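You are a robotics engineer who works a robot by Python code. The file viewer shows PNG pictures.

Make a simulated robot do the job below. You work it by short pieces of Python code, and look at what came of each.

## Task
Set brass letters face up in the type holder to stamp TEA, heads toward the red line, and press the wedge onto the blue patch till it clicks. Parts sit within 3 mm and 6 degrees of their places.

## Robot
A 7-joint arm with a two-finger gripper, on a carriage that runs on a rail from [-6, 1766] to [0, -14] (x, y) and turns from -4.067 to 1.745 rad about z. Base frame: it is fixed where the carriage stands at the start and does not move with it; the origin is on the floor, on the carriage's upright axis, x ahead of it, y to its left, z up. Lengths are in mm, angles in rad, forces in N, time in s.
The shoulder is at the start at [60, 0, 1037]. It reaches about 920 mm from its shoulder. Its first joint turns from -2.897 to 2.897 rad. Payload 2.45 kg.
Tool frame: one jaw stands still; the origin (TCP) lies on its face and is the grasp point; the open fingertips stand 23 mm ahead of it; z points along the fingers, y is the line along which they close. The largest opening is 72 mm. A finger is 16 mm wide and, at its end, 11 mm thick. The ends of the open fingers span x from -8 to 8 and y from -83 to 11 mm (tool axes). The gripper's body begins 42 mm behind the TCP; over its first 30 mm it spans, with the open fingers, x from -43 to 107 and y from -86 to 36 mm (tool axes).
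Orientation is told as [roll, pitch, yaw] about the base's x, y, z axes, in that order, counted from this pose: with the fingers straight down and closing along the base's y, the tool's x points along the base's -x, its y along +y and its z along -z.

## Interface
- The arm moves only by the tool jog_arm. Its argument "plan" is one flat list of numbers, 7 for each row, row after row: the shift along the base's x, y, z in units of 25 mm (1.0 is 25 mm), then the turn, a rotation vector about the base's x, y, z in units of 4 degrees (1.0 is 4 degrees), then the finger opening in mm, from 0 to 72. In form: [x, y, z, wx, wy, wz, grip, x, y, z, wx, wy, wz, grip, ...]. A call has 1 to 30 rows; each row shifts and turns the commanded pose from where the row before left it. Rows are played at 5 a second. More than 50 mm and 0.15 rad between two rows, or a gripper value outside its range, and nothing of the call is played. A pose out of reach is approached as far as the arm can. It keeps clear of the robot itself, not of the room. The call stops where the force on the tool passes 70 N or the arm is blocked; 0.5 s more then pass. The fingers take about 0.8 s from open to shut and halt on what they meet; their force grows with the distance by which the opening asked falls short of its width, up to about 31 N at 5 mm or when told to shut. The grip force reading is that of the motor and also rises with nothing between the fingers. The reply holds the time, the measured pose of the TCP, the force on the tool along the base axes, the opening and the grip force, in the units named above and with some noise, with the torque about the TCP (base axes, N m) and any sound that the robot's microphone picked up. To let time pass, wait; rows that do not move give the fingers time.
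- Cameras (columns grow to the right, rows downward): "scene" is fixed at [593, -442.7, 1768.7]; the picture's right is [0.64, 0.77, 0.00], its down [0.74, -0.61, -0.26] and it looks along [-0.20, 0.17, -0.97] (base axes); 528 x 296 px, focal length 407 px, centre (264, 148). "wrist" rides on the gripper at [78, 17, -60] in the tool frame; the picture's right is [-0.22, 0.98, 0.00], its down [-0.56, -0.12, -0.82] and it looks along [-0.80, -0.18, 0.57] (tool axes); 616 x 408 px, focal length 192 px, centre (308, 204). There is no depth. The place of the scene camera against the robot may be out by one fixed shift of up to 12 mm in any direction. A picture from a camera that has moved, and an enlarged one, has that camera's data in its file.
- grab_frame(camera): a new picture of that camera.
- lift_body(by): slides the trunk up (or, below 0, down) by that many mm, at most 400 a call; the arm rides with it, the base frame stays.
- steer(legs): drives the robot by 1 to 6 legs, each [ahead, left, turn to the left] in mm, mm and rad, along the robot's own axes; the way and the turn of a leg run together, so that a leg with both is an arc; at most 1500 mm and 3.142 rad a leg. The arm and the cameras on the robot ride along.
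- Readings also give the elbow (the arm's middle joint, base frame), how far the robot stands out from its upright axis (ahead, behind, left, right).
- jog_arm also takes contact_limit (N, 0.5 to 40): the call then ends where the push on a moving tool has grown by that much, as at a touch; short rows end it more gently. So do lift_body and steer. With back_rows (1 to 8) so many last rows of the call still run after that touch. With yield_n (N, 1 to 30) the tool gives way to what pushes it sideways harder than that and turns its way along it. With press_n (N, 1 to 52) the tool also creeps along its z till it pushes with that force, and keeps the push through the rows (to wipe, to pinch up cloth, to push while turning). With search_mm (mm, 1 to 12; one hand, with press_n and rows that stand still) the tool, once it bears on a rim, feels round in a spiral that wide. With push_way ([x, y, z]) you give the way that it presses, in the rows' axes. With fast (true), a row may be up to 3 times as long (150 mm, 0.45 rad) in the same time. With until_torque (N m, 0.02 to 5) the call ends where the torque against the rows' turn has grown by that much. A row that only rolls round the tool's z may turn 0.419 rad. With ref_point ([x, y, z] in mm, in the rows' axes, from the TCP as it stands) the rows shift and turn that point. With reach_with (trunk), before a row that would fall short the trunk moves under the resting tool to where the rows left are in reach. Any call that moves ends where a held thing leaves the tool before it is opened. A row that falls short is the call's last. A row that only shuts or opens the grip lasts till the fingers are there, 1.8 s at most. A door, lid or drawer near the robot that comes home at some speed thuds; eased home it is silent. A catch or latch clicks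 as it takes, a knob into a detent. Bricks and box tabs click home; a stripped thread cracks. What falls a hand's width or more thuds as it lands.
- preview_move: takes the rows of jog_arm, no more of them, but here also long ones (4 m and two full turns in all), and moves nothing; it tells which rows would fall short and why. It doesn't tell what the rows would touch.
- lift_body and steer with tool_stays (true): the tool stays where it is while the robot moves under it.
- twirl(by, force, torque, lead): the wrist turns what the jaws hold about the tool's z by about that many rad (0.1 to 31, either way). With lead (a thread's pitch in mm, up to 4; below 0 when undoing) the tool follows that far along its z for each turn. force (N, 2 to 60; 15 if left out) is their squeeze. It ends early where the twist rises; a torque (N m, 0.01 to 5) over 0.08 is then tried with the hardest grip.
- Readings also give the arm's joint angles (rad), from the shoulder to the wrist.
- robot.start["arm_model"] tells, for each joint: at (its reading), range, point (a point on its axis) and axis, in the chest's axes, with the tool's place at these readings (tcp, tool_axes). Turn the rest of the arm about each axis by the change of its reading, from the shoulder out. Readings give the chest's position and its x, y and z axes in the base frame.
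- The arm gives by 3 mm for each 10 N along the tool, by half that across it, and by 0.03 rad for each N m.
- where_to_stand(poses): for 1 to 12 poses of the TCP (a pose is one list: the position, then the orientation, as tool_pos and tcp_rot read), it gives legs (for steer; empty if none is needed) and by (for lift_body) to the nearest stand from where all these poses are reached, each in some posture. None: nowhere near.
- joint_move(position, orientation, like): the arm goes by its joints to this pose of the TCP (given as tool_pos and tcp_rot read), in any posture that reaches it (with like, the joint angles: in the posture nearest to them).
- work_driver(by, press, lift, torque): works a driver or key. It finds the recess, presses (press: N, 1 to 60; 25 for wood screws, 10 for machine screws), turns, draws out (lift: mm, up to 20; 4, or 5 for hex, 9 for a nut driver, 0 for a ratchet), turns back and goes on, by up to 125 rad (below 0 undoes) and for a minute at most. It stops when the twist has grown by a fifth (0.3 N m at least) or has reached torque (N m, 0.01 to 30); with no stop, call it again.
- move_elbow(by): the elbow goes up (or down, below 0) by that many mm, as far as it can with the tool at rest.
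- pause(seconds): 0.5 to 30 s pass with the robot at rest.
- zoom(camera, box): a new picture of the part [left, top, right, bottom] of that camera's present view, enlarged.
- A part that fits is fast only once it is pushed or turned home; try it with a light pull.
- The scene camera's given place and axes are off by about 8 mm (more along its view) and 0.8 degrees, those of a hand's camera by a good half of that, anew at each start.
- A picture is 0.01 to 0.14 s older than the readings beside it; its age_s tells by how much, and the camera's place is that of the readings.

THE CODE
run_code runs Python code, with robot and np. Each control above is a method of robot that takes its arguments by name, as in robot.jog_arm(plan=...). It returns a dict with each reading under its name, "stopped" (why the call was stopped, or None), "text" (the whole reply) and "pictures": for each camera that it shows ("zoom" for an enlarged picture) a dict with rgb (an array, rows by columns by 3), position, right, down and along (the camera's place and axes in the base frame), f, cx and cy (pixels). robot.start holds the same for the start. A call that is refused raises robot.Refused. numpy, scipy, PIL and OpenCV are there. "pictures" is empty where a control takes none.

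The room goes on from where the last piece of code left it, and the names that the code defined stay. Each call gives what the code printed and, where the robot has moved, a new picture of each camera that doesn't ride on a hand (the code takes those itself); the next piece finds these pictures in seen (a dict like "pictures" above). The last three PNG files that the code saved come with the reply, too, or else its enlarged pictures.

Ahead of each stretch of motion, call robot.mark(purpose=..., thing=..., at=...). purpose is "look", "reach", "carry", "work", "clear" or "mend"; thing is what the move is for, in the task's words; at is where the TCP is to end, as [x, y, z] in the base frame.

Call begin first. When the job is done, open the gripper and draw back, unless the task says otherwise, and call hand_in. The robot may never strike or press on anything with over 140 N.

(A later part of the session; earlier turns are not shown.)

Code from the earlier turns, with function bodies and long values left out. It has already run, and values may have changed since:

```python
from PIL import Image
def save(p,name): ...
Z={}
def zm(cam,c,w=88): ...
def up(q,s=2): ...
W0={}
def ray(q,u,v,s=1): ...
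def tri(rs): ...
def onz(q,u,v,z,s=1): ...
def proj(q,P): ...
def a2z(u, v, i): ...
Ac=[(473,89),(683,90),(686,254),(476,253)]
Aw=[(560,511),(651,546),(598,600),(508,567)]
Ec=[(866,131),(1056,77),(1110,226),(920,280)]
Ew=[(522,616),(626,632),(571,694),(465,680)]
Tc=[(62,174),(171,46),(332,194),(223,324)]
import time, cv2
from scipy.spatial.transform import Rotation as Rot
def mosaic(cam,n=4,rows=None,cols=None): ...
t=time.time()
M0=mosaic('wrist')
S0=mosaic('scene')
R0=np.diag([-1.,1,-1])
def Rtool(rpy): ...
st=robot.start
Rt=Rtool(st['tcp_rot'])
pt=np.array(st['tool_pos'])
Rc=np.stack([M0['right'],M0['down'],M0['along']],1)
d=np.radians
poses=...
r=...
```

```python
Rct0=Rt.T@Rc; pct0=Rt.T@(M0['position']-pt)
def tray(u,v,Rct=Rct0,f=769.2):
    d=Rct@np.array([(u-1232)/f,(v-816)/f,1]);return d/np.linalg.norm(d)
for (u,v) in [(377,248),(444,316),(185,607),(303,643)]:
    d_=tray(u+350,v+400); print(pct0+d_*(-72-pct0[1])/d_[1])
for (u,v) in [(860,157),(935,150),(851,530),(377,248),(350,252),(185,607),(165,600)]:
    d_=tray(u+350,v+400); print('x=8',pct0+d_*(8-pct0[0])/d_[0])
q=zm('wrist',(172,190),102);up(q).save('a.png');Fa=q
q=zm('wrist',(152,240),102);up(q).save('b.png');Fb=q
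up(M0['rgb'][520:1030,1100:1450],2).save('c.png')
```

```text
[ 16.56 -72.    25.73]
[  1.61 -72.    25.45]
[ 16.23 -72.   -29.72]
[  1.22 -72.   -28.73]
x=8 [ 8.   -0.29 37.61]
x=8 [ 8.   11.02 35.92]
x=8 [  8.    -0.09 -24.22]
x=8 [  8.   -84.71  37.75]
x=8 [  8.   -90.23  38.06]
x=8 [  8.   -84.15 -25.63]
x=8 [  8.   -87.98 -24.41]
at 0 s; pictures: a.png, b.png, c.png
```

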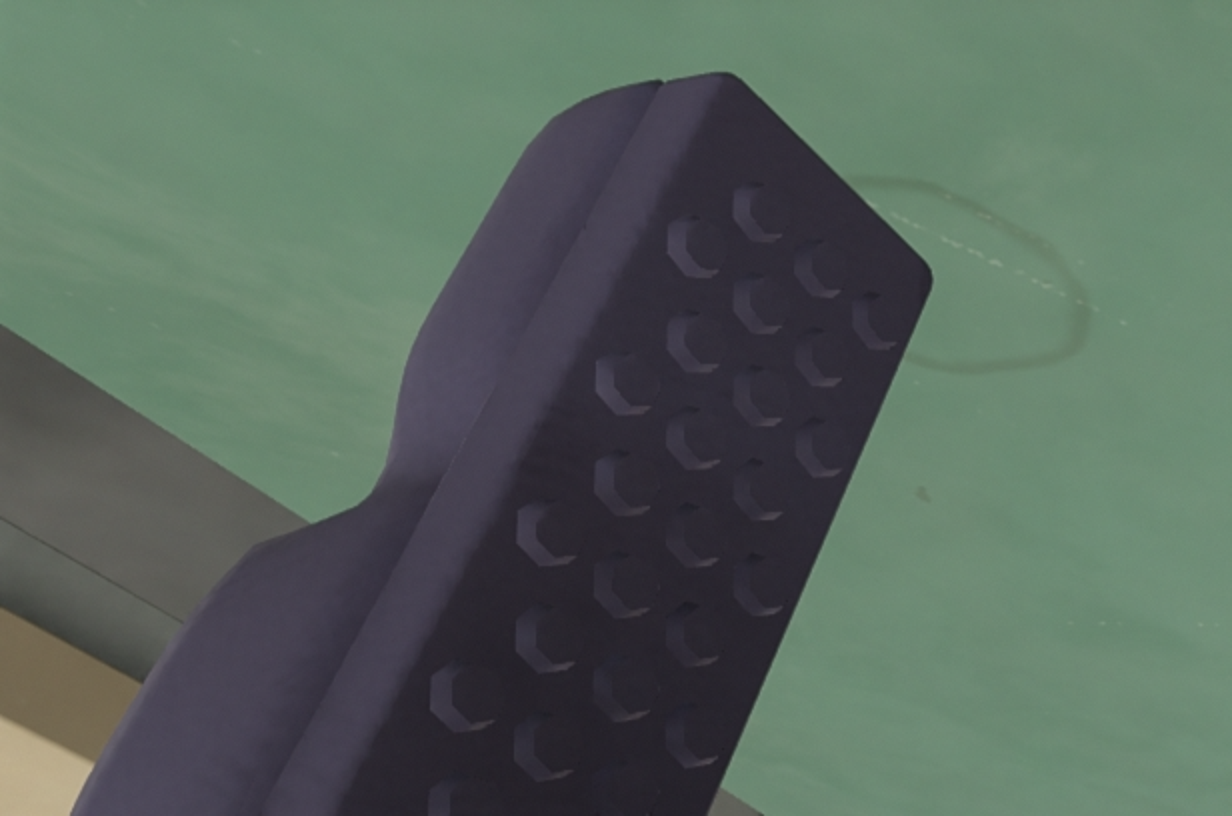

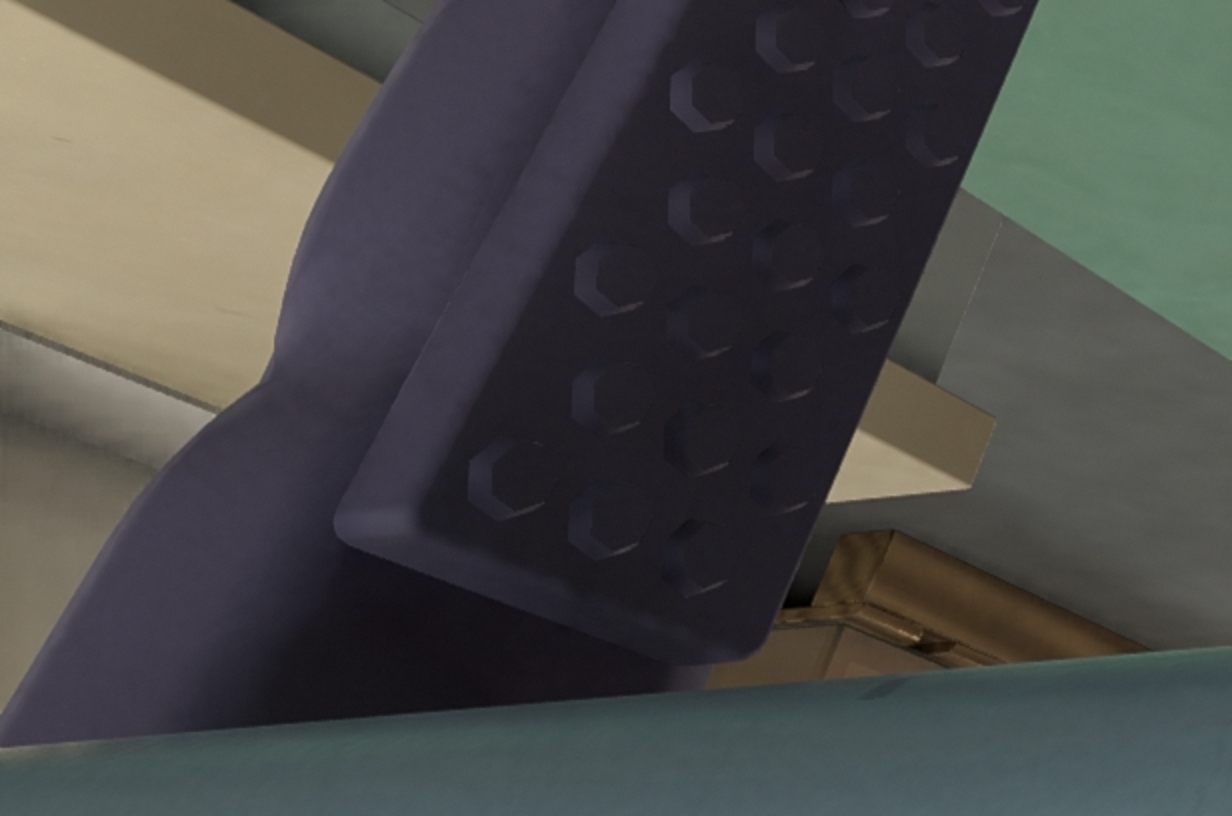

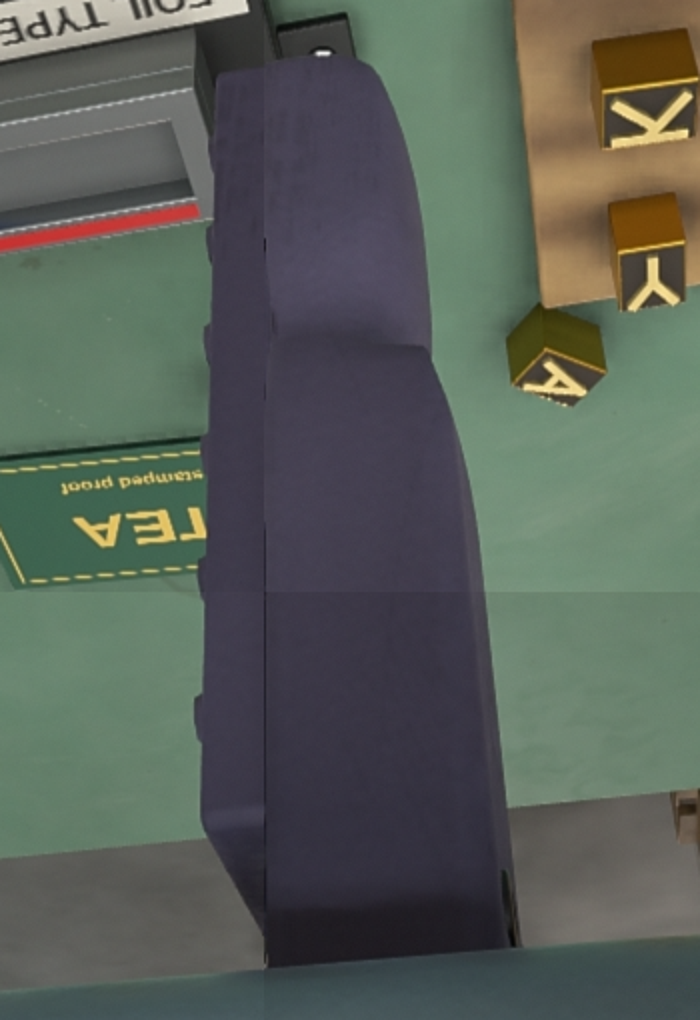

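```python
LOG=[];VIEWS={'0':(M0,st)}
cmd=dict(p=np.array([250.,-360,1143.5]),yaw=0.,g=72.)
def show(r):
    LOG.append(r)
    print({k:r.get(k) for k in ['time_s','tool_pos','tcp_rot','ft_force','ft_torque','grip_width','grip_force','joint angles','stopped']})
    known=('time_s','tool_pos','tcp_rot','ft_force','ft_torque','grip_width','grip_force','joint angles','elbow','trunk travel','robot x','stands out','chest')
    ex=[l for l in r['text'].split('\n') if not l.startswith(known)]
    if ex: print('  ',ex)
    return r
def path_rows(pts,yaw1,g1,vmax=40,wmax=7.5,yaw_span=(0,1),g_span=(0,1),nmin=2,blend=25,p0=None,y0=None,g0=None):
    """smooth rows through rounded waypoints"""
    p0=cmd['p'] if p0 is None else p0; y0=cmd['yaw'] if y0 is None else y0; g0=cmd['g'] if g0 is None else g0
    P=[np.array(p0,float)]+[np.array(p,float) for p in pts]
    C=[P[0]]
    for i in range(1,len(P)-1):
        a=P[i-1]-P[i];b=P[i+1]-P[i];la=np.linalg.norm(a);lb=np.linalg.norm(b)
        A=P[i]+a/la*min(blend,la/2);B=P[i]+b/lb*min(blend,lb/2)
        for t in np.linspace(0,1,15): C.append((1-t)**2*A+2*t*(1-t)*P[i]+t*t*B)
    C.append(P[-1]);C=np.array(C)
    S=np.r_[0,np.cumsum(np.linalg.norm(np.diff(C,axis=0),axis=1))]+np.arange(len(C))*1e-9
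    s=np.linspace(0,1,600);X=np.stack([np.interp(s*S[-1],S,C[:,k]) for k in range(3)],1)
    sm=lambda a,b:(lambda t:t*t*(3-2*t))(np.clip((s-a)/(b-a),0,1))
    Y=y0+(yaw1-y0)*sm(*yaw_span)
    cost=np.r_[0,np.cumsum(np.hypot(np.linalg.norm(np.diff(X,axis=0),axis=1)/vmax,np.abs(np.diff(Y))/wmax))]+s*1e-9
    n=max(nmin,int(np.ceil(cost[-1]))+2 if cost[-1]>1 else nmin)
    w=np.minimum(np.minimum(np.arange(n)+.5,n-np.arange(n)-.5)/2.0,1);c=np.r_[0,np.cumsum(w)]/w.sum()*cost[-1]
    si=np.interp(c,cost,s);Xi=np.stack([np.interp(si,s,X[:,k]) for k in range(3)],1);Yi=np.interp(si,s,Y)
    rows=[]
    for i in range(n):
        rows.append([*((Xi[i+1]-Xi[i])/25),0,0,(Yi[i+1]-Yi[i])/4,g1 if si[i+1]>=g_span[0] else g0])
    return np.array(rows)
def go(pts,yaw=None,g=None,kw={},**k):
    yaw=cmd['yaw'] if yaw is None else yaw; g=cmd['g'] if g is None else g
    rows=path_rows(pts,yaw,g,**k); assert len(rows)<=30,len(rows)
    r=robot.jog_arm(plan=[float(x) for x in rows.ravel()],**kw)
    cmd.update(p=np.array(pts[-1],float),yaw=yaw,g=g); print(len(rows),'rows; aim',cmd)
    return show(r)
tgt=[612,-308,900]
robot.mark(purpose='reach',thing='brass letter A',at=tgt)
r=go([tgt],yaw=-40,g=42,g_span=(.3,1))
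M1=mosaic('wrist');VIEWS['1']=(M1,r)
Image.fromarray(M1['rgb']).resize((1540,1020),Image.LANCZOS).save('a.png')
print(r['pictures'].keys())
```

```text
15 rows; aim {'p': array([ 612., -308.,  900.]), 'yaw': -40, 'g': 42}
{'time_s': 3.6, 'tool_pos': [612.3, -308.4, 898.8], 'tcp_rot': [-0.002, -0.002, -0.698], 'ft_force': [0.8, 0.4, -0.3], 'ft_torque': [-0.01, 0.04, -0.01], 'grip_width': 41.9, 'grip_force': 0.1, 'joint angles': [0.321, 0.969, -0.356, 1.274, 0.052, 1.122, -0.346], 'stopped': None}
   ["joints allow a turn about the tool's z of: [4.712, -3.142]"]
dict_keys([])
at 4 s; pictures: scene, a.png
```

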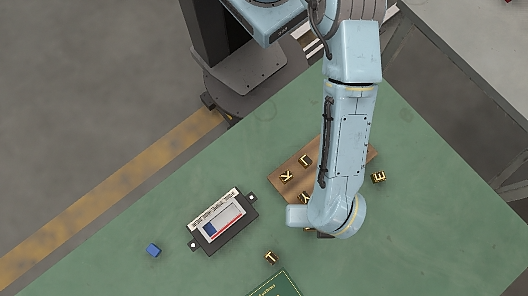

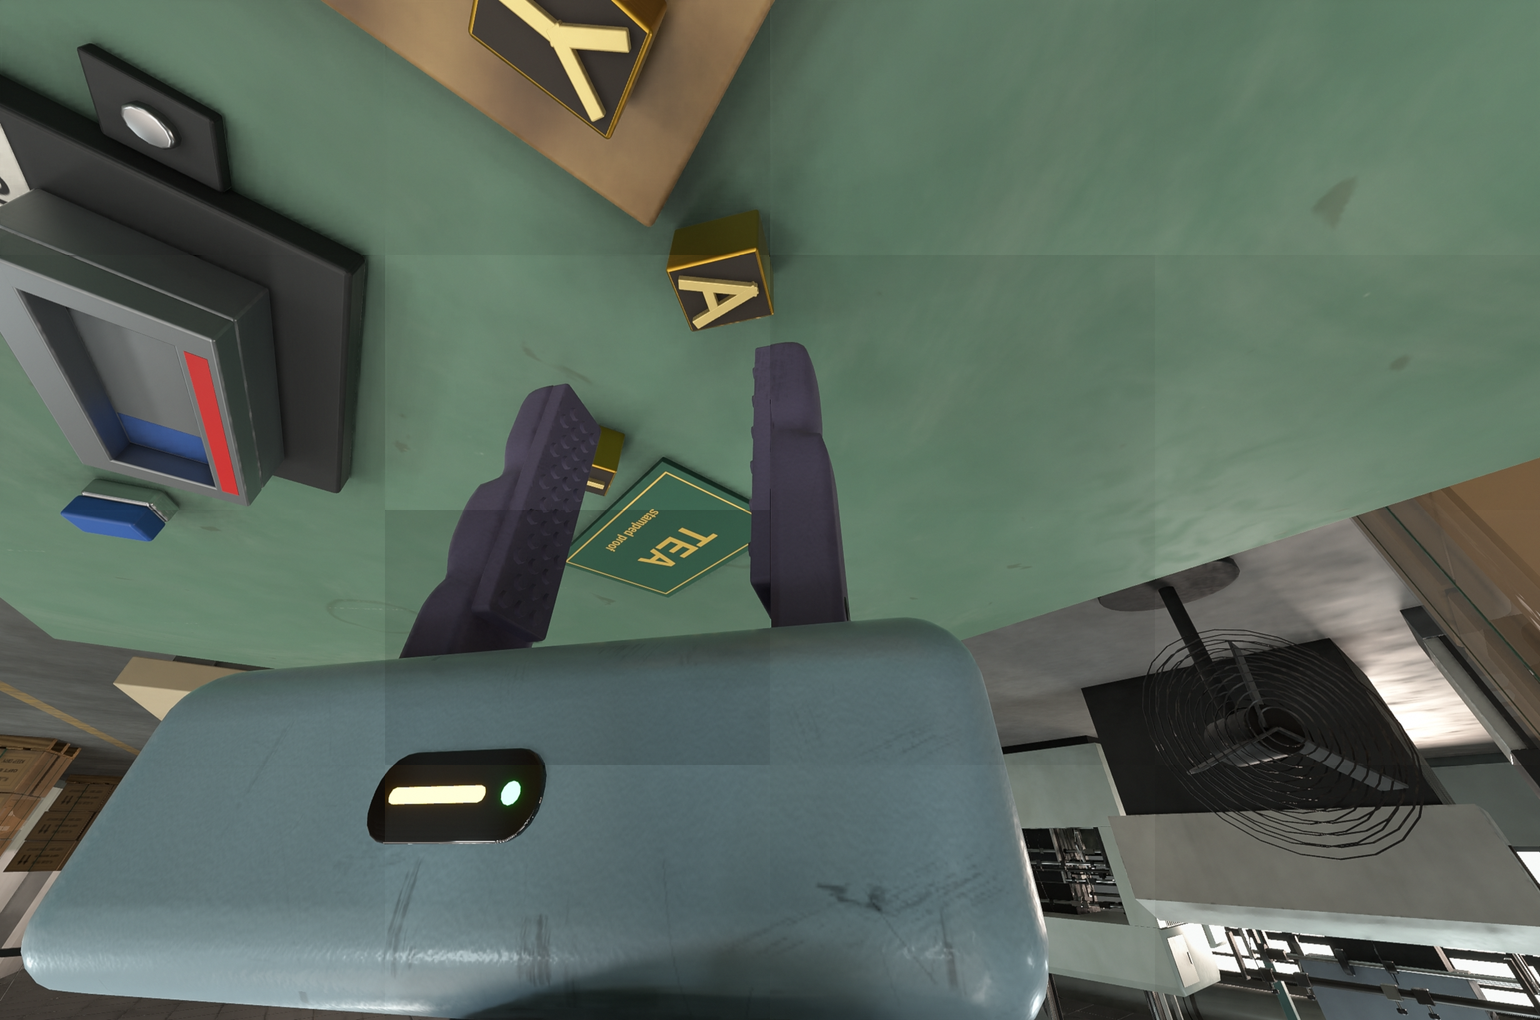

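```python
def crop(M,x0,y0,w,h,s):
    a=cv2.resize(M['rgb'][y0:y0+h,x0:x0+w],None,fx=s,fy=s,interpolation=cv2.INTER_CUBIC)
    return Image.fromarray(a)
for k,(M,r_) in VIEWS.items():
    Rt=Rtool(r_['tcp_rot']);pt=np.array(r_['tool_pos']);Rc=np.stack([M['right'],M['down'],M['along']],1)
    print(Rt.T@(M['position']-pt),np.round(Rt.T@Rc,4).tolist(),M['sd'].max())
print(r['text'])
crop(M1,0,0,640,450,2).save('a.png')
crop(M1,0,450,640,450,2).save('b.png')
crop(M1,720,0,600,560,2).save('c.png')
```

```text
[ 77.72  18.84 -60.26] [[-0.2179, -0.5597, -0.7995], [0.9759, -0.1236, -0.1796], [0.0018, -0.8194, 0.5731]] 2.2737367544323206e-13
[ 77.75  18.48 -60.59] [[-0.2184, -0.5588, -0.8001], [0.9759, -0.1273, -0.1775], [-0.0026, -0.8195, 0.5731]] 2.2737367544323206e-13
time_s: 3.6
tool_pos: [612.3, -308.4, 898.8]
tcp_rot: [-0.002, -0.002, -0.698]
ft_force: [0.8, 0.4, -0.3]
ft_torque: [-0.01, 0.04, -0.01]
grip_width: 41.9
grip_force: 0.1
joint angles: [0.321, 0.969, -0.356, 1.274, 0.052, 1.122, -0.346]
elbow: [395.2, -123.8, 1236.5]
joints allow a turn about the tool's z of: [4.712, -3.142]
trunk travel left (down, up): [-520.0, 70.0]
robot x, y, heading: [0.3, 0.3, 0.0]
stands out: [676.0, 228.0, 1976.0, 382.0]
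chest position: [0.4, -0.6, 1036.1]
chest axes: [[1.0, 0.0, 0.0001], [0.0, 1.0, -0.0001], [-0.0001, 0.0001, 1.0]]
at 4 s; pictures: a.png, b.png, c.png
```

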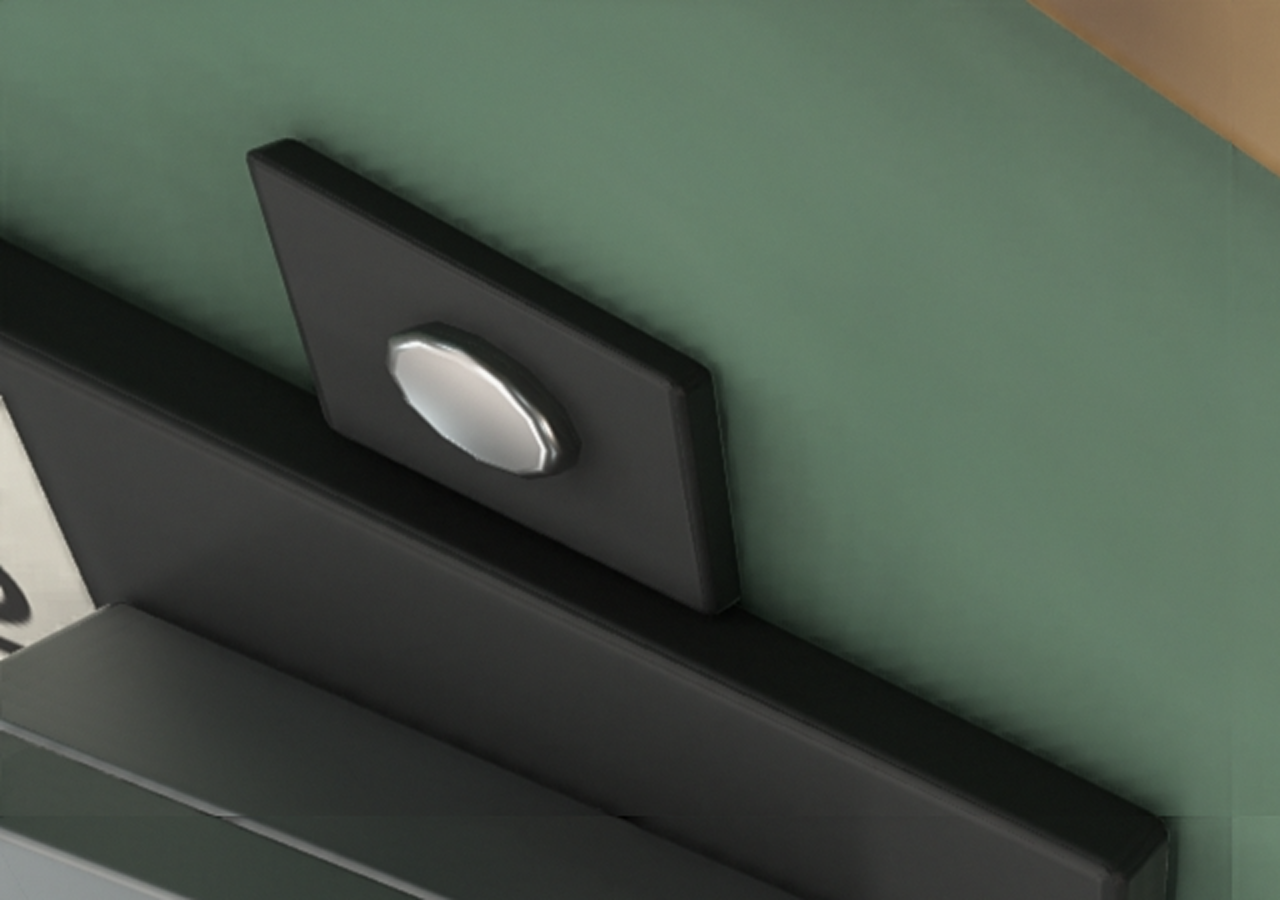

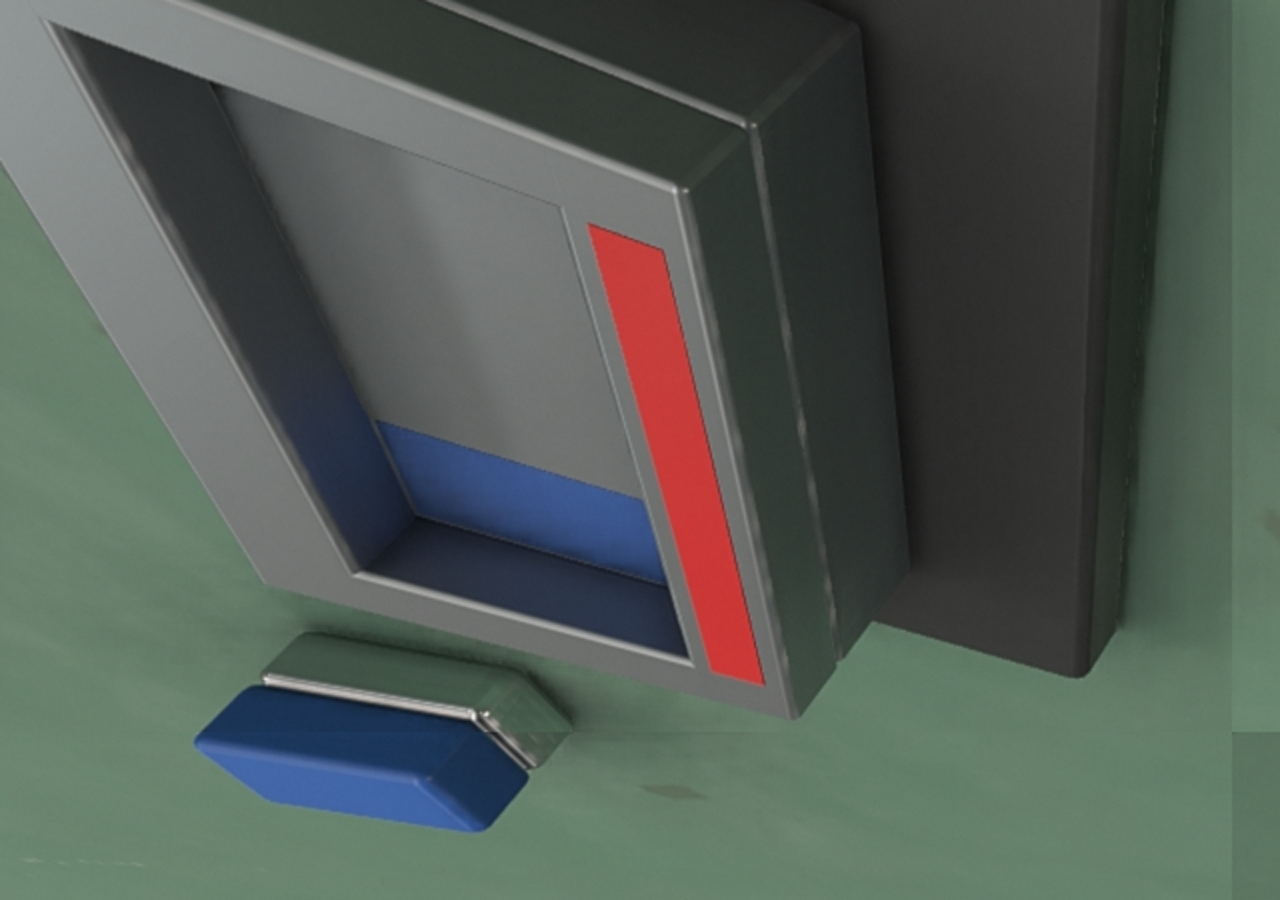

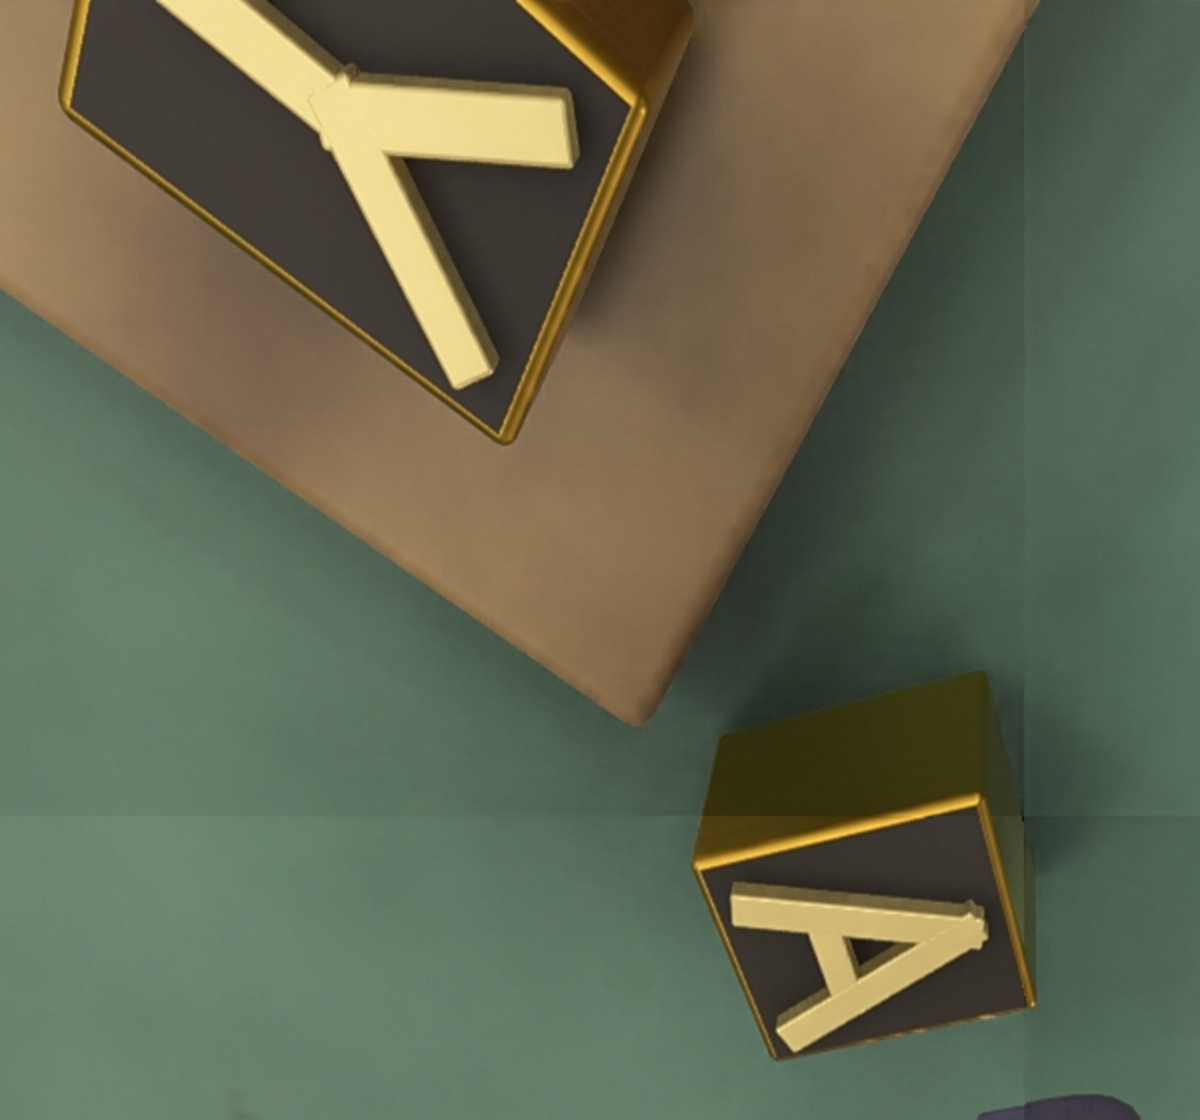

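```python
crop(M1,720,520,640,540,2).save('a.png')
crop(M0,480,520,640,540,2).save('b.png')
crop(M1,1900,200,500,500,2).save('c.png')
```

```text
at 4 s; pictures: a.png, b.png, c.png
```

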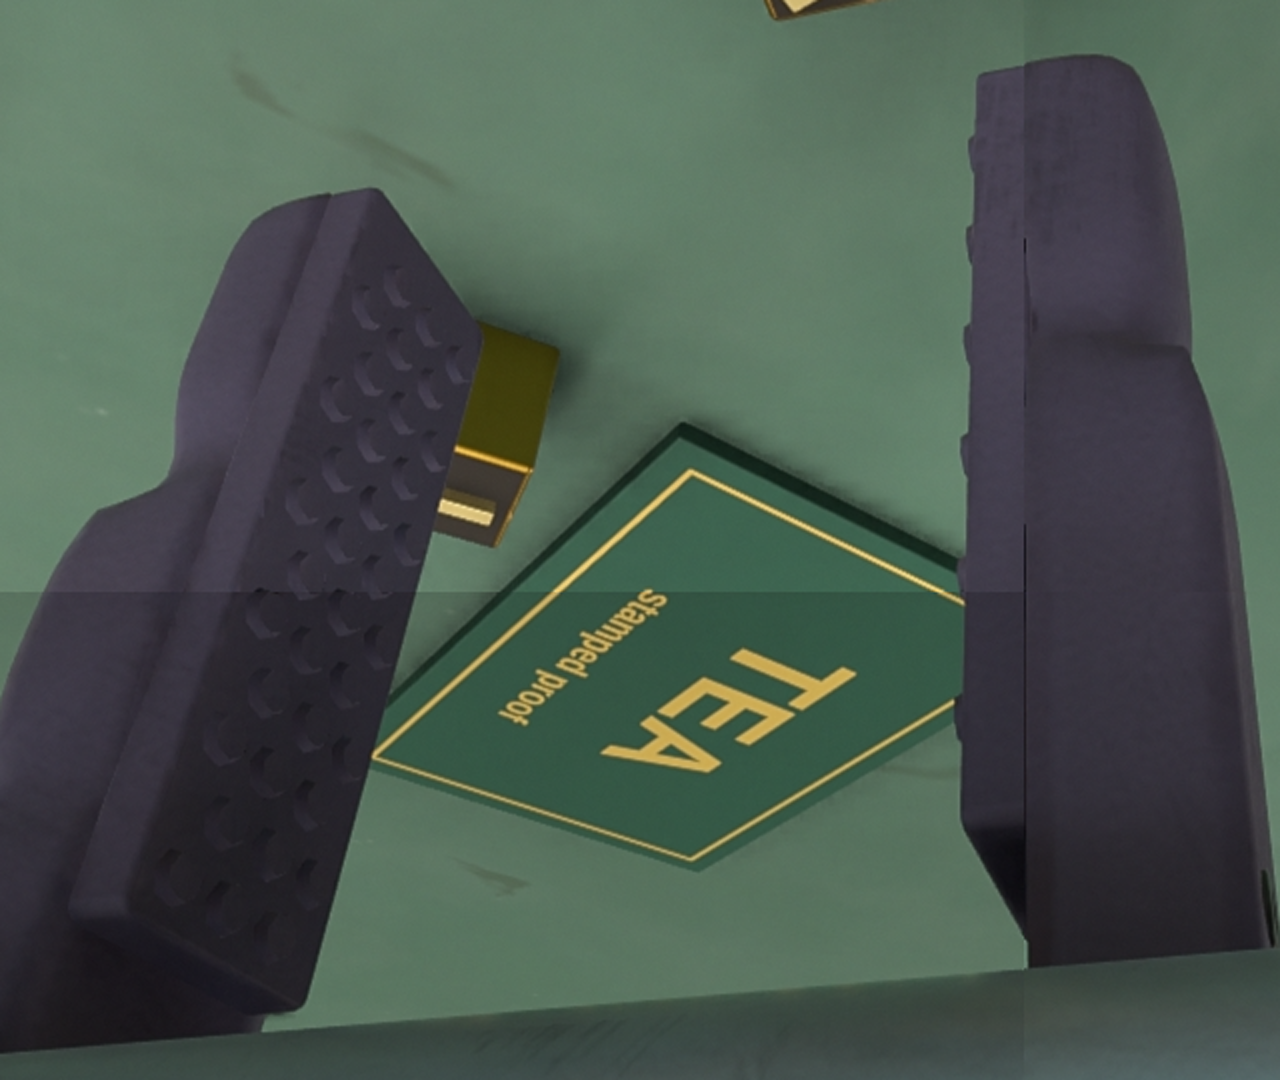

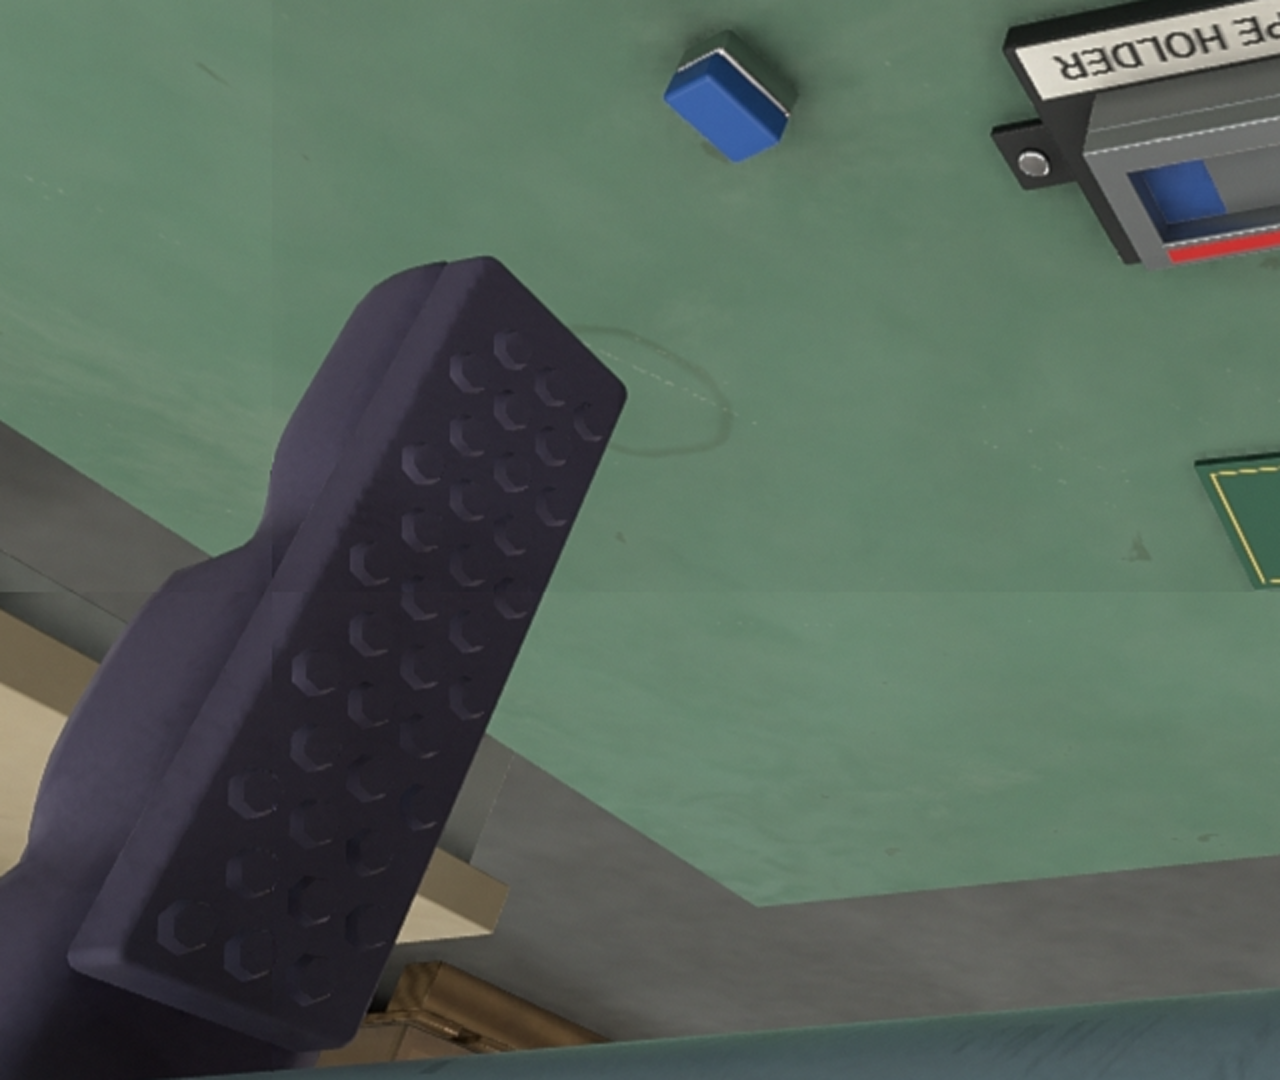

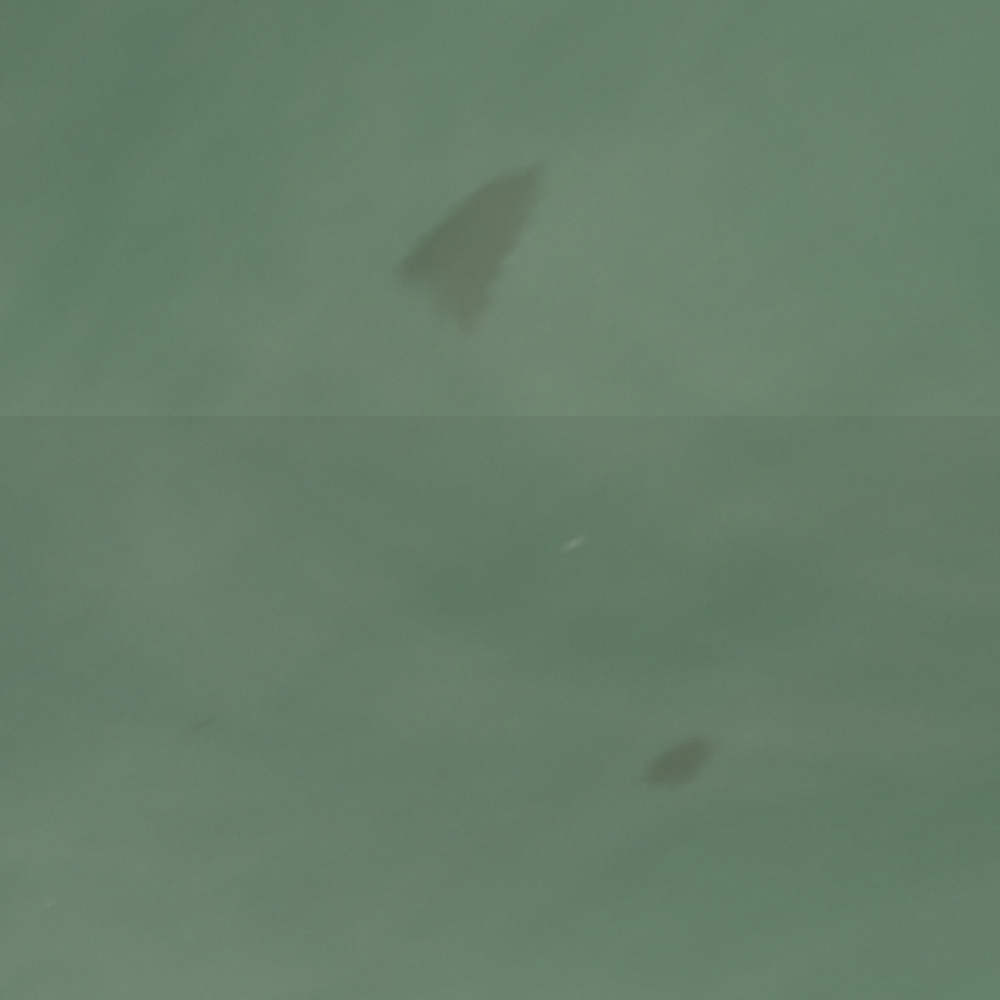

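```python
from scipy.optimize import least_squares
OBS=[]  # (view, name, x, y, sigma)
def ob(view,q,name,u,v,s=1,o=(0,0),sig=1.0):
    OBS.append((view,name,(o[0]+u/s-q['cx'])/q['f'],(o[1]+v/s-q['cy'])/q['f'],sig/q['f']))
# holder
for n,a,b,c in [('in_nr',(291,391),(386,511),(355,574)),('in_nl',(655,95),(813,431),(46,18)),('in_fl',(750,215),(850,549),(563,207)),('in_fr',(387,514),(442,619),(694,665)),
                ('red_nl',(756,225),(852,558),(588,223)),('red_fl',(771,245),(857,577),(664,250)),('red_nr',(395,521),(447,628),(711,672)),('red_fr',(411,542),(455,647),(766,685)),
                ('out_nr',(224,385),(322,483),(265,584)),('out_fl',(818,221),None,(685,191)),('out_fr',(378,585),(420,657),(795,719)),('out_nl',(663,30),(847,385),None),
                ('lab_r',(116,372),(219,325),None),('lab_r2',(172,444),(259,401),None)]:
    ob('S',Z['h'],n,*a,2)
    if b: ob('0',W0['hold'],n,*b,2)
    if c: ob('1',M1,n,*c,2,(0,450),1.5)
for i,(a,b,c) in enumerate(zip(Ac,Aw,[(698,866),(979,799),(1033,1005),(776,1058)])):
    ob('S',Z['A'],f'A{i}',*a2z(*a,1)); ob('0',W0['A'],f'A{i}',*b,2); ob('1',M1,f'A{i}',*c,2,(720,0))
for i,(a,b) in enumerate(zip(Ec,Ew)):
    ob('S',Z['E'],f'E{i}',*a2z(*a,2)); ob('0',W0['E'],f'E{i}',*b,2,sig=1 if i!=2 else 4)
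for i,c in [(2,(531,470)),(3,(497,546))]:
    ob('S',Z['T'],f'T{i}',*a2z(*Tc[i],0)); ob('1',M1,f'T{i}',*c,2,(720,520))
ob('0',W0['A'],'Ab1',639,476,2);ob('1',M1,'Ab1',986,671,2,(720,0))
ob('0',W0['A'],'Ab0',550,443,2);ob('1',M1,'Ab0',720,737,2,(720,0))
for n,a,b,c in [('Y0',(836,541),(667,367),(65,106)),('Y2',(1091,596),(769,440),(642,103)),('Y3',(970,698),(671,455),(505,439))]:
    ob('S',Z['Y'],n,*a2z(*a,6)); ob('0',W0['A'],n,*b,2); ob('1',M1,n,*c,2,(720,0),2)
ob('S',Z['card'],'c0',624,302,2);ob('1',M1,'c0',691,471,2,(720,520))
ob('0',W0['card'],'c1',1232-863,816-440,2);ob('1',M1,'c1',374,757,2,(720,520))
ob('0',W0['card'],'c2',1232-785,816-278,2);ob('1',M1,'c2',692,860,2,(720,520))
ob('0',W0['A'],'st',1046,754,2,sig=2);ob('1',M1,'st',472,245,2,(1900,200),4)
for i,(a,b,c) in enumerate([((278,348),(520,410),(268,802)),((376,230),(587,378),(195,743)),((528,358),(694,476),(423,780)),((432,476),(628,507),(484,832))]):
    ob('S',Z['w'],f'W{i}',*a,2,sig=2);ob('0',W0['wedge'],f'W{i}',*b,2,sig=2);ob('1',M1,f'W{i}',*c,2,(0,450),2)
ob('S',Z['w'],'sp1',752,176,2);ob('0',W0['wedge'],'sp1',855,359,2)
ob('S',Z['h'],'sp2',33,323,2);ob('0',W0['wedge'],'sp2',968,219,2)
ob('S',Z['E'],'Eb0',*a2z(820,165,2));ob('0',W0['E'],'Eb0',490,545,2)
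ob('S',Z['E'],'Eb3',*a2z(874,313,2));ob('0',W0['E'],'Eb3',433,611,2)
FOB=[]
def fob(n,w,u,v,o,s=2): FOB.append((n,w,(o[0]+u/s-1232)/769.2,(o[1]+v/s-816)/769.2))
for n,a,b,c in [('notch',(446,262),(330,194),(1025,65)),('near',(494,255),(377,187),(977,73)),('far',(629,392),(484,330),None),('bb',(67,967),(70,917),(1025,820)),('bf',(352,1046),(303,1009),None),('sh',(177,570),(98,511),None)]:
    fob(n,72,*a,(480,520));fob(n,41.9,*b,(720,520))
    if c: fob(n,None,*c,(720,520))
def RcOf(M):
    U,_,V=np.linalg.svd(np.stack([M['right'],M['down'],M['along']],1));return U@V
def nominal():
    Rs=[];ps=[]
    for k,(M,r_) in VIEWS.items():
        Rt=Rtool(r_['tcp_rot']);Rs.append(Rt.T@RcOf(M))
    Rn=Rot.from_matrix(np.array(Rs)).mean().as_matrix()
    for k,(M,r_) in VIEWS.items():
        Rt=RcOf(M)@Rn.T;ps.append(Rt.T@(M['position']-np.array(r_['tool_pos'])))
    return Rn,np.mean(ps,0),np.array(ps)
Rn,pn,_=nominal();print(_)
def toolpose(M):
    Rt=RcOf(M)@Rn.T;return Rt,M['position']-Rt@pn
rv=lambda w:Rot.from_rotvec(w).as_matrix()
LEVEL=[['in_nr','in_nl','in_fl','in_fr','out_nr','out_nl','out_fl','out_fr'],['red_nl','red_fl','red_nr','red_fr'],['A0','A1','A2','A3','E0','E1','E3','T2','T3'],['c0','c1','c2'],['sp1','sp2','st','Ab0','Ab1','Eb0','Eb3']]
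def BA(fing=True,freef=False,verbose=True):
    global CAL
    names=sorted({o[1] for o in OBS}); vs=list(VIEWS); fn=sorted({o[0] for o in FOB})
    def cams(x):
        Rm=Rn@rv(x[0:3]*1e-3);pm=pn+x[3:6]
        C={'S':(RcOf(S0)@rv(x[6:9]*1e-3),S0['position']+x[9:12])}
        for i,k in enumerate(vs):
            Rt,pt=toolpose(VIEWS[k][0]);e=x[14+6*i:20+6*i];Rt=rv(e[:3]*1e-3)@Rt;pt=pt+e[3:]
            C[k]=(Rt@Rm,pt+Rt@pm)
        return C,Rm,pm
    n0=14+6*len(vs);x0=np.zeros(n0);C,_,_=cams(x0);P0=[]
    for n in names:
        rs=[]
        for o in OBS:
            if o[1]==n:
                d_=C[o[0]][0]@np.array([o[2],o[3],1]);rs.append((C[o[0]][1],d_/np.linalg.norm(d_)))
        P0.append(tri(rs)[0])
    F0={'notch':(8,3,23),'near':(8,0,23),'far':(-8,0,23),'bb':(8,3,-30),'bf':(-8,0,-30),'sh':(8,12,5)}
    x0=np.r_[x0,np.ravel(P0),np.ravel([F0[n] for n in fn])]
    def un(x):
        return dict(zip(names,x[n0:n0+3*len(names)].reshape(-1,3))),dict(zip(fn,x[n0+3*len(names):].reshape(-1,3)))
    def res(x):
        C,Rm,pm=cams(x);P,F=un(x);R=[];fw=1+x[12]*1e-3;fs=1+x[13]*1e-3
        for v,n,a,b,s in OBS:
            c=C[v][0].T@(P[n]-C[v][1]);f=fs if v=='S' else fw;R+=[(f*c[0]/c[2]-a)/s,(f*c[1]/c[2]-b)/s]
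        for n,w,a,b in FOB:
            p=F[n].copy()
            if w is not None:p[1]=-w-p[1]
            c=Rm.T@(p-pm);s=(1 if w is not None else 3)/769;R+=[(fw*c[0]/c[2]-a)/s,(fw*c[1]/c[2]-b)/s]
        k=1 if fing else .01
        R+=[k*(F['near'][0]+F['far'][0])/.7,(F['near'][2]+F['far'][2]-46)/1.]
        for L in LEVEL:
            z=np.array([P[n][2] for n in L if n in P]);R+=list((z-z.mean())/.3)
        R+=list(x[0:3]/10)+list(x[3:6]/8)+list(x[6:9]/15)+list(x[9:12]/15)+list(x[12:14]/(20 if freef else .1))
        for i in range(len(vs)):
            e=x[14+6*i:20+6*i];R+=list(e[:3]/1.)+list(e[3:]/.3)
        return np.array(R)
    s=least_squares(res,x0,loss='soft_l1');x=s.x;C,Rm,pm=cams(x);P,F=un(x)
    sd=np.sqrt(np.diag(np.linalg.inv(s.jac.T@s.jac)))
    print('cost',round(s.cost,1),len(s.fun),'mount',x[:6],'sd',sd[:6],'pm',pm,'scene',x[6:12],'f',x[12:14]);print('dev',x[14:n0].reshape(-1,6))
    if verbose:
        Ps,_=un(sd)
        for n in names:print(n,P[n],Ps[n])
        print(F)
        print([(o[0],o[1],np.round(s.fun[2*i:2*i+2],1)) for i,o in enumerate(OBS+FOB) if np.abs(s.fun[2*i:2*i+2]).max()>1.5])
    CAL=dict(C=C,Rm=Rm,pm=pm,P=P,F=F,x=x);return CAL
BA(fing=False,verbose=False);BA(freef=True,verbose=False);BA();
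```

```text
[[ 77.75  18.73 -60.26]
 [ 77.72  18.6  -60.6 ]]
cost 13.3 295 mount [-4.03  5.78 -1.23 -9.11 -1.3  -2.64] sd [1.68 3.14 1.65 2.74 0.25 0.74] pm [ 68.62  17.37 -63.06] scene [  1.9    0.91  -0.79   5.16 -11.56   5.34] f [-0. -0.]
dev [[ 0.   -0.02  0.09 -0.03  0.03 -0.05]
 [-0.28  0.22  0.05  0.03 -0.03  0.05]]
cost 13.0 295 mount [-3.91  6.33 -1.06 -8.38 -1.38 -2.55] sd [1.69 1.81 1.63 0.8  0.24 0.77] pm [ 69.36  17.29 -62.98] scene [  2.45   1.77  -0.88   2.82 -11.07  -0.32] f [-2.43 -8.45]
dev [[ 0.01 -0.11 -0.04 -0.03  0.03 -0.04]
 [-0.19  0.27  0.16  0.03 -0.02  0.04]]
cost 13.3 295 mount [-4.16  6.81 -1.46 -8.09 -1.34 -2.7 ] sd [1.65 1.64 1.54 0.66 0.23 0.73] pm [ 69.64  17.33 -63.13] scene [  1.97   1.26  -1.74   4.31 -11.55   5.91] f [-0. -0.]
dev [[-0.01 -0.06  0.22 -0.03  0.05 -0.04]
 [-0.27  0.26  0.    0.03 -0.05  0.04]]
A0 [ 593.34 -328.59  824.  ] [0.55 0.64 0.95]
A1 [ 610.21 -307.92  824.03] [0.57 0.64 0.95]
A2 [ 626.46 -321.05  823.98] [0.58 0.66 0.95]
A3 [ 609.28 -341.88  823.99] [0.55 0.66 0.94]
Ab0 [ 592.87 -328.59  800.81] [0.56 0.65 1.04]
Ab1 [ 610.28 -307.55  800.61] [0.6  0.64 1.04]
E0 [ 611.91 -128.85  823.95] [0.89 0.82 0.96]
E1 [ 622.73 -104.04  823.93] [0.94 0.86 0.96]
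E2 [ 642.1  -112.29  823.42] [0.97 1.29 2.73]
E3 [ 631.24 -137.14  823.97] [0.89 0.83 0.96]
Eb0 [ 611.73 -128.94  800.69] [0.92 0.85 1.04]
Eb3 [ 631.45 -137.46  800.71] [0.92 0.86 1.04]
T2 [ 618.93 -426.59  824.01] [0.55 0.73 0.93]
T3 [ 622.3  -447.33  823.9 ] [0.56 0.74 0.94]
W0 [ 413.42 -648.42  823.85] [0.77 0.81 1.09]
W1 [ 409.37 -630.11  823.64] [0.75 0.78 1.04]
W2 [ 435.16 -624.11  823.56] [0.74 0.78 1.06]
W3 [ 439.3  -642.32  823.46] [0.76 0.81 1.09]
Y0 [ 540.12 -303.41  836.22] [0.57 0.59 0.95]
Y2 [ 566.92 -282.4   836.3 ] [0.58 0.6  1.04]
Y3 [ 566.98 -303.3   836.05] [0.57 0.61 1.01]
c0 [ 646.5  -436.19  804.21] [0.59 0.78 1.05]
c1 [ 638.48 -564.75  804.04] [0.75 0.97 1.06]
c2 [ 716.75 -570.02  804.07] [0.93 1.07 1.08]
in_fl [ 485.87 -429.2   840.27] [0.55 0.56 0.82]
in_fr [ 486.03 -517.58  840.27] [0.59 0.59 0.85]
in_nl [ 455.84 -428.92  840.41] [0.56 0.53 0.81]
in_nr [ 456.39 -517.49  840.35] [0.6  0.61 0.84]
lab_r [ 427.16 -543.97  812.38] [0.65 0.66 1.13]
lab_r2 [ 445.29 -543.93  812.9 ] [0.66 0.67 1.13]
out_fl [ 495.07 -419.81  840.3 ] [0.55 0.6  0.84]
out_fr [ 495.23 -526.63  840.16] [0.6  0.62 0.86]
out_nl [ 447.08 -419.94  840.37] [0.6  0.56 0.86]
out_nr [ 447.27 -526.83  840.34] [0.6  0.58 0.84]
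red_fl [ 492.86 -429.55  840.73] [0.55 0.56 0.83]
red_fr [ 493.2  -517.29  840.75] [0.59 0.62 0.86]
red_nl [ 487.84 -429.39  840.8 ] [0.55 0.56 0.83]
red_nr [ 488.01 -517.18  840.79] [0.59 0.6  0.85]
sp1 [ 430.98 -591.14  800.65] [0.67 0.72 1.02]
sp2 [ 406.66 -552.29  800.68] [0.65 0.71 1.03]
st [ 749.07 -197.38  800.69] [1.49 0.98 1.05]
{'bb': array([  7.65,   3.96, -31.92]), 'bf': array([ -8.27,   1.26, -31.39]), 'far': array([-7.41,  0.72, 22.86]), 'near': array([ 7.37,  1.08, 23.18]), 'notch': array([ 8.01,  4.29, 22.49]), 'sh': array([ 7.75, 12.98, -4.22])}
[('far', 72, array([-0.2, -1.7]))]
at 4 s; pictures: none, as the robot has not moved
```

```python
def calcam(M,key=None):
    if key is not None: R,p=CAL['C'][key]
    else:
        Rt,pt=toolpose(M);R=Rt@CAL['Rm'];p=pt+Rt@CAL['pm']
    q=dict(M);q.update(position=p,right=R[:,0],down=R[:,1],along=R[:,2]);return q
def zat(q,u,v,xy):
    o,d_=ray(q,u,v);t=(np.array(xy)-o[:2])@d_[:2]/(d_[:2]@d_[:2]);return o+t*d_
q1=calcam(M1,'1');P=CAL['P']
print(zat(q1,415/2,450+517/2,P['in_nr'][:2]+[.3,.3]),zat(q1,753/2,450+127/2,P['out_fl'][:2]))
q0=calcam(W0['hold'],'0');print(zat(q0,447/2,587/2,P['in_fr'][:2]+[-.3,.3]))
print('blue edge',onz(q1,377/2,450+421/2,830.3),onz(q1,641/2,450+500/2,830.3))
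qw=calcam(W0['wedge'],'0')
for a,b in [((604,341),(265,679)),((707,436),(479,716))]: print('wedge base top',*tri([ray(qw,*a,2),ray(q1,b[0]/2,450+b[1]/2)]))
print(onz(qw,542,369,812,2),onz(q1,531/2,450+768/2,812))
print('bottom',onz(qw,617,306,800.6,2),onz(qw,720,402,800.6,2),onz(q1,306/2,450+632/2,800.6),onz(q1,524/2,450+672/2,800.6),onz(q1,574/2,450+728/2,800.6))
print(toolpose(M1)[1],toolpose(M0)[1])
```

```text
[ 456.67 -517.19  831.2 ] [ 495.14 -419.84  830.44]
[ 485.57 -517.56  830.72]
blue edge [ 456.52 -497.99  830.3 ] [ 478.55 -497.73  830.3 ]
wedge base top [ 409.8  -631.02  810.74] [0.35, 0.35]
wedge base top [ 434.99 -624.69  810.65] [0.15, 0.15]
[ 412.54 -646.66  812.  ] [ 439.85 -638.29  812.  ]
bottom [ 409.28 -631.11  800.6 ] [ 434.45 -624.28  800.6 ] [ 408.68 -631.74  800.6 ] [ 435.16 -625.5   800.6 ] [ 438.85 -644.18  800.6 ]
[ 612.27 -308.46  898.97] [ 250.09 -360.13 1143.33]
at 4 s; pictures: none, as the robot has not moved
```

```python
def hd(a): return np.array([np.cos(np.radians(a)),np.sin(np.radians(a)),0])
cA=np.array([609.8,-324.9,837.0]);tgt=cA+15.8*hd(50.6)
robot.mark(purpose='reach',thing='brass letter A',at=tgt.tolist())
r=go([tgt+[0,0,25],tgt],yaw=-39.4,vmax=22)
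M2=mosaic('wrist',rows=range(3));VIEWS['2']=(M2,r)
print(toolpose(M2)[1])
crop(M2,720,400,700,540,2).save('a.png')
Image.fromarray(M2['rgb']).resize((1540,1020),Image.LANCZOS).save('b.png')
print((proj(calcam(M2),[P[f'A{i}'] for i in range(4)]+[P['Ab0'],P['Ab1']])-[720,400])*2)
```

```text
5 rows; aim {'p': array([ 619.83, -312.69,  837.  ]), 'yaw': -39.4, 'g': 42}
{'time_s': 4.9, 'tool_pos': [621.5, -313.5, 848.0], 'tcp_rot': [-0.026, -0.01, -0.689], 'ft_force': [-1.2, 0.8, 25.5], 'ft_torque': [-0.85, 0.71, -0.05], 'grip_width': 41.9, 'grip_force': 0.4, 'joint angles': [0.325, 1.073, -0.349, 1.222, 0.073, 1.054, -0.316], 'stopped': None}
   ["joints allow a turn about the tool's z of: [4.189, -3.316]"]
[ 620.44 -314.65  848.43]
[[ 553.85  313.05]
 [ 934.76  243.62]
 [1009.24  480.62]
 [ 673.77  530.07]
 [ 606.39  113.05]
 [ 955.55   41.28]]
at 5 s; pictures: scene, a.png, b.png
```

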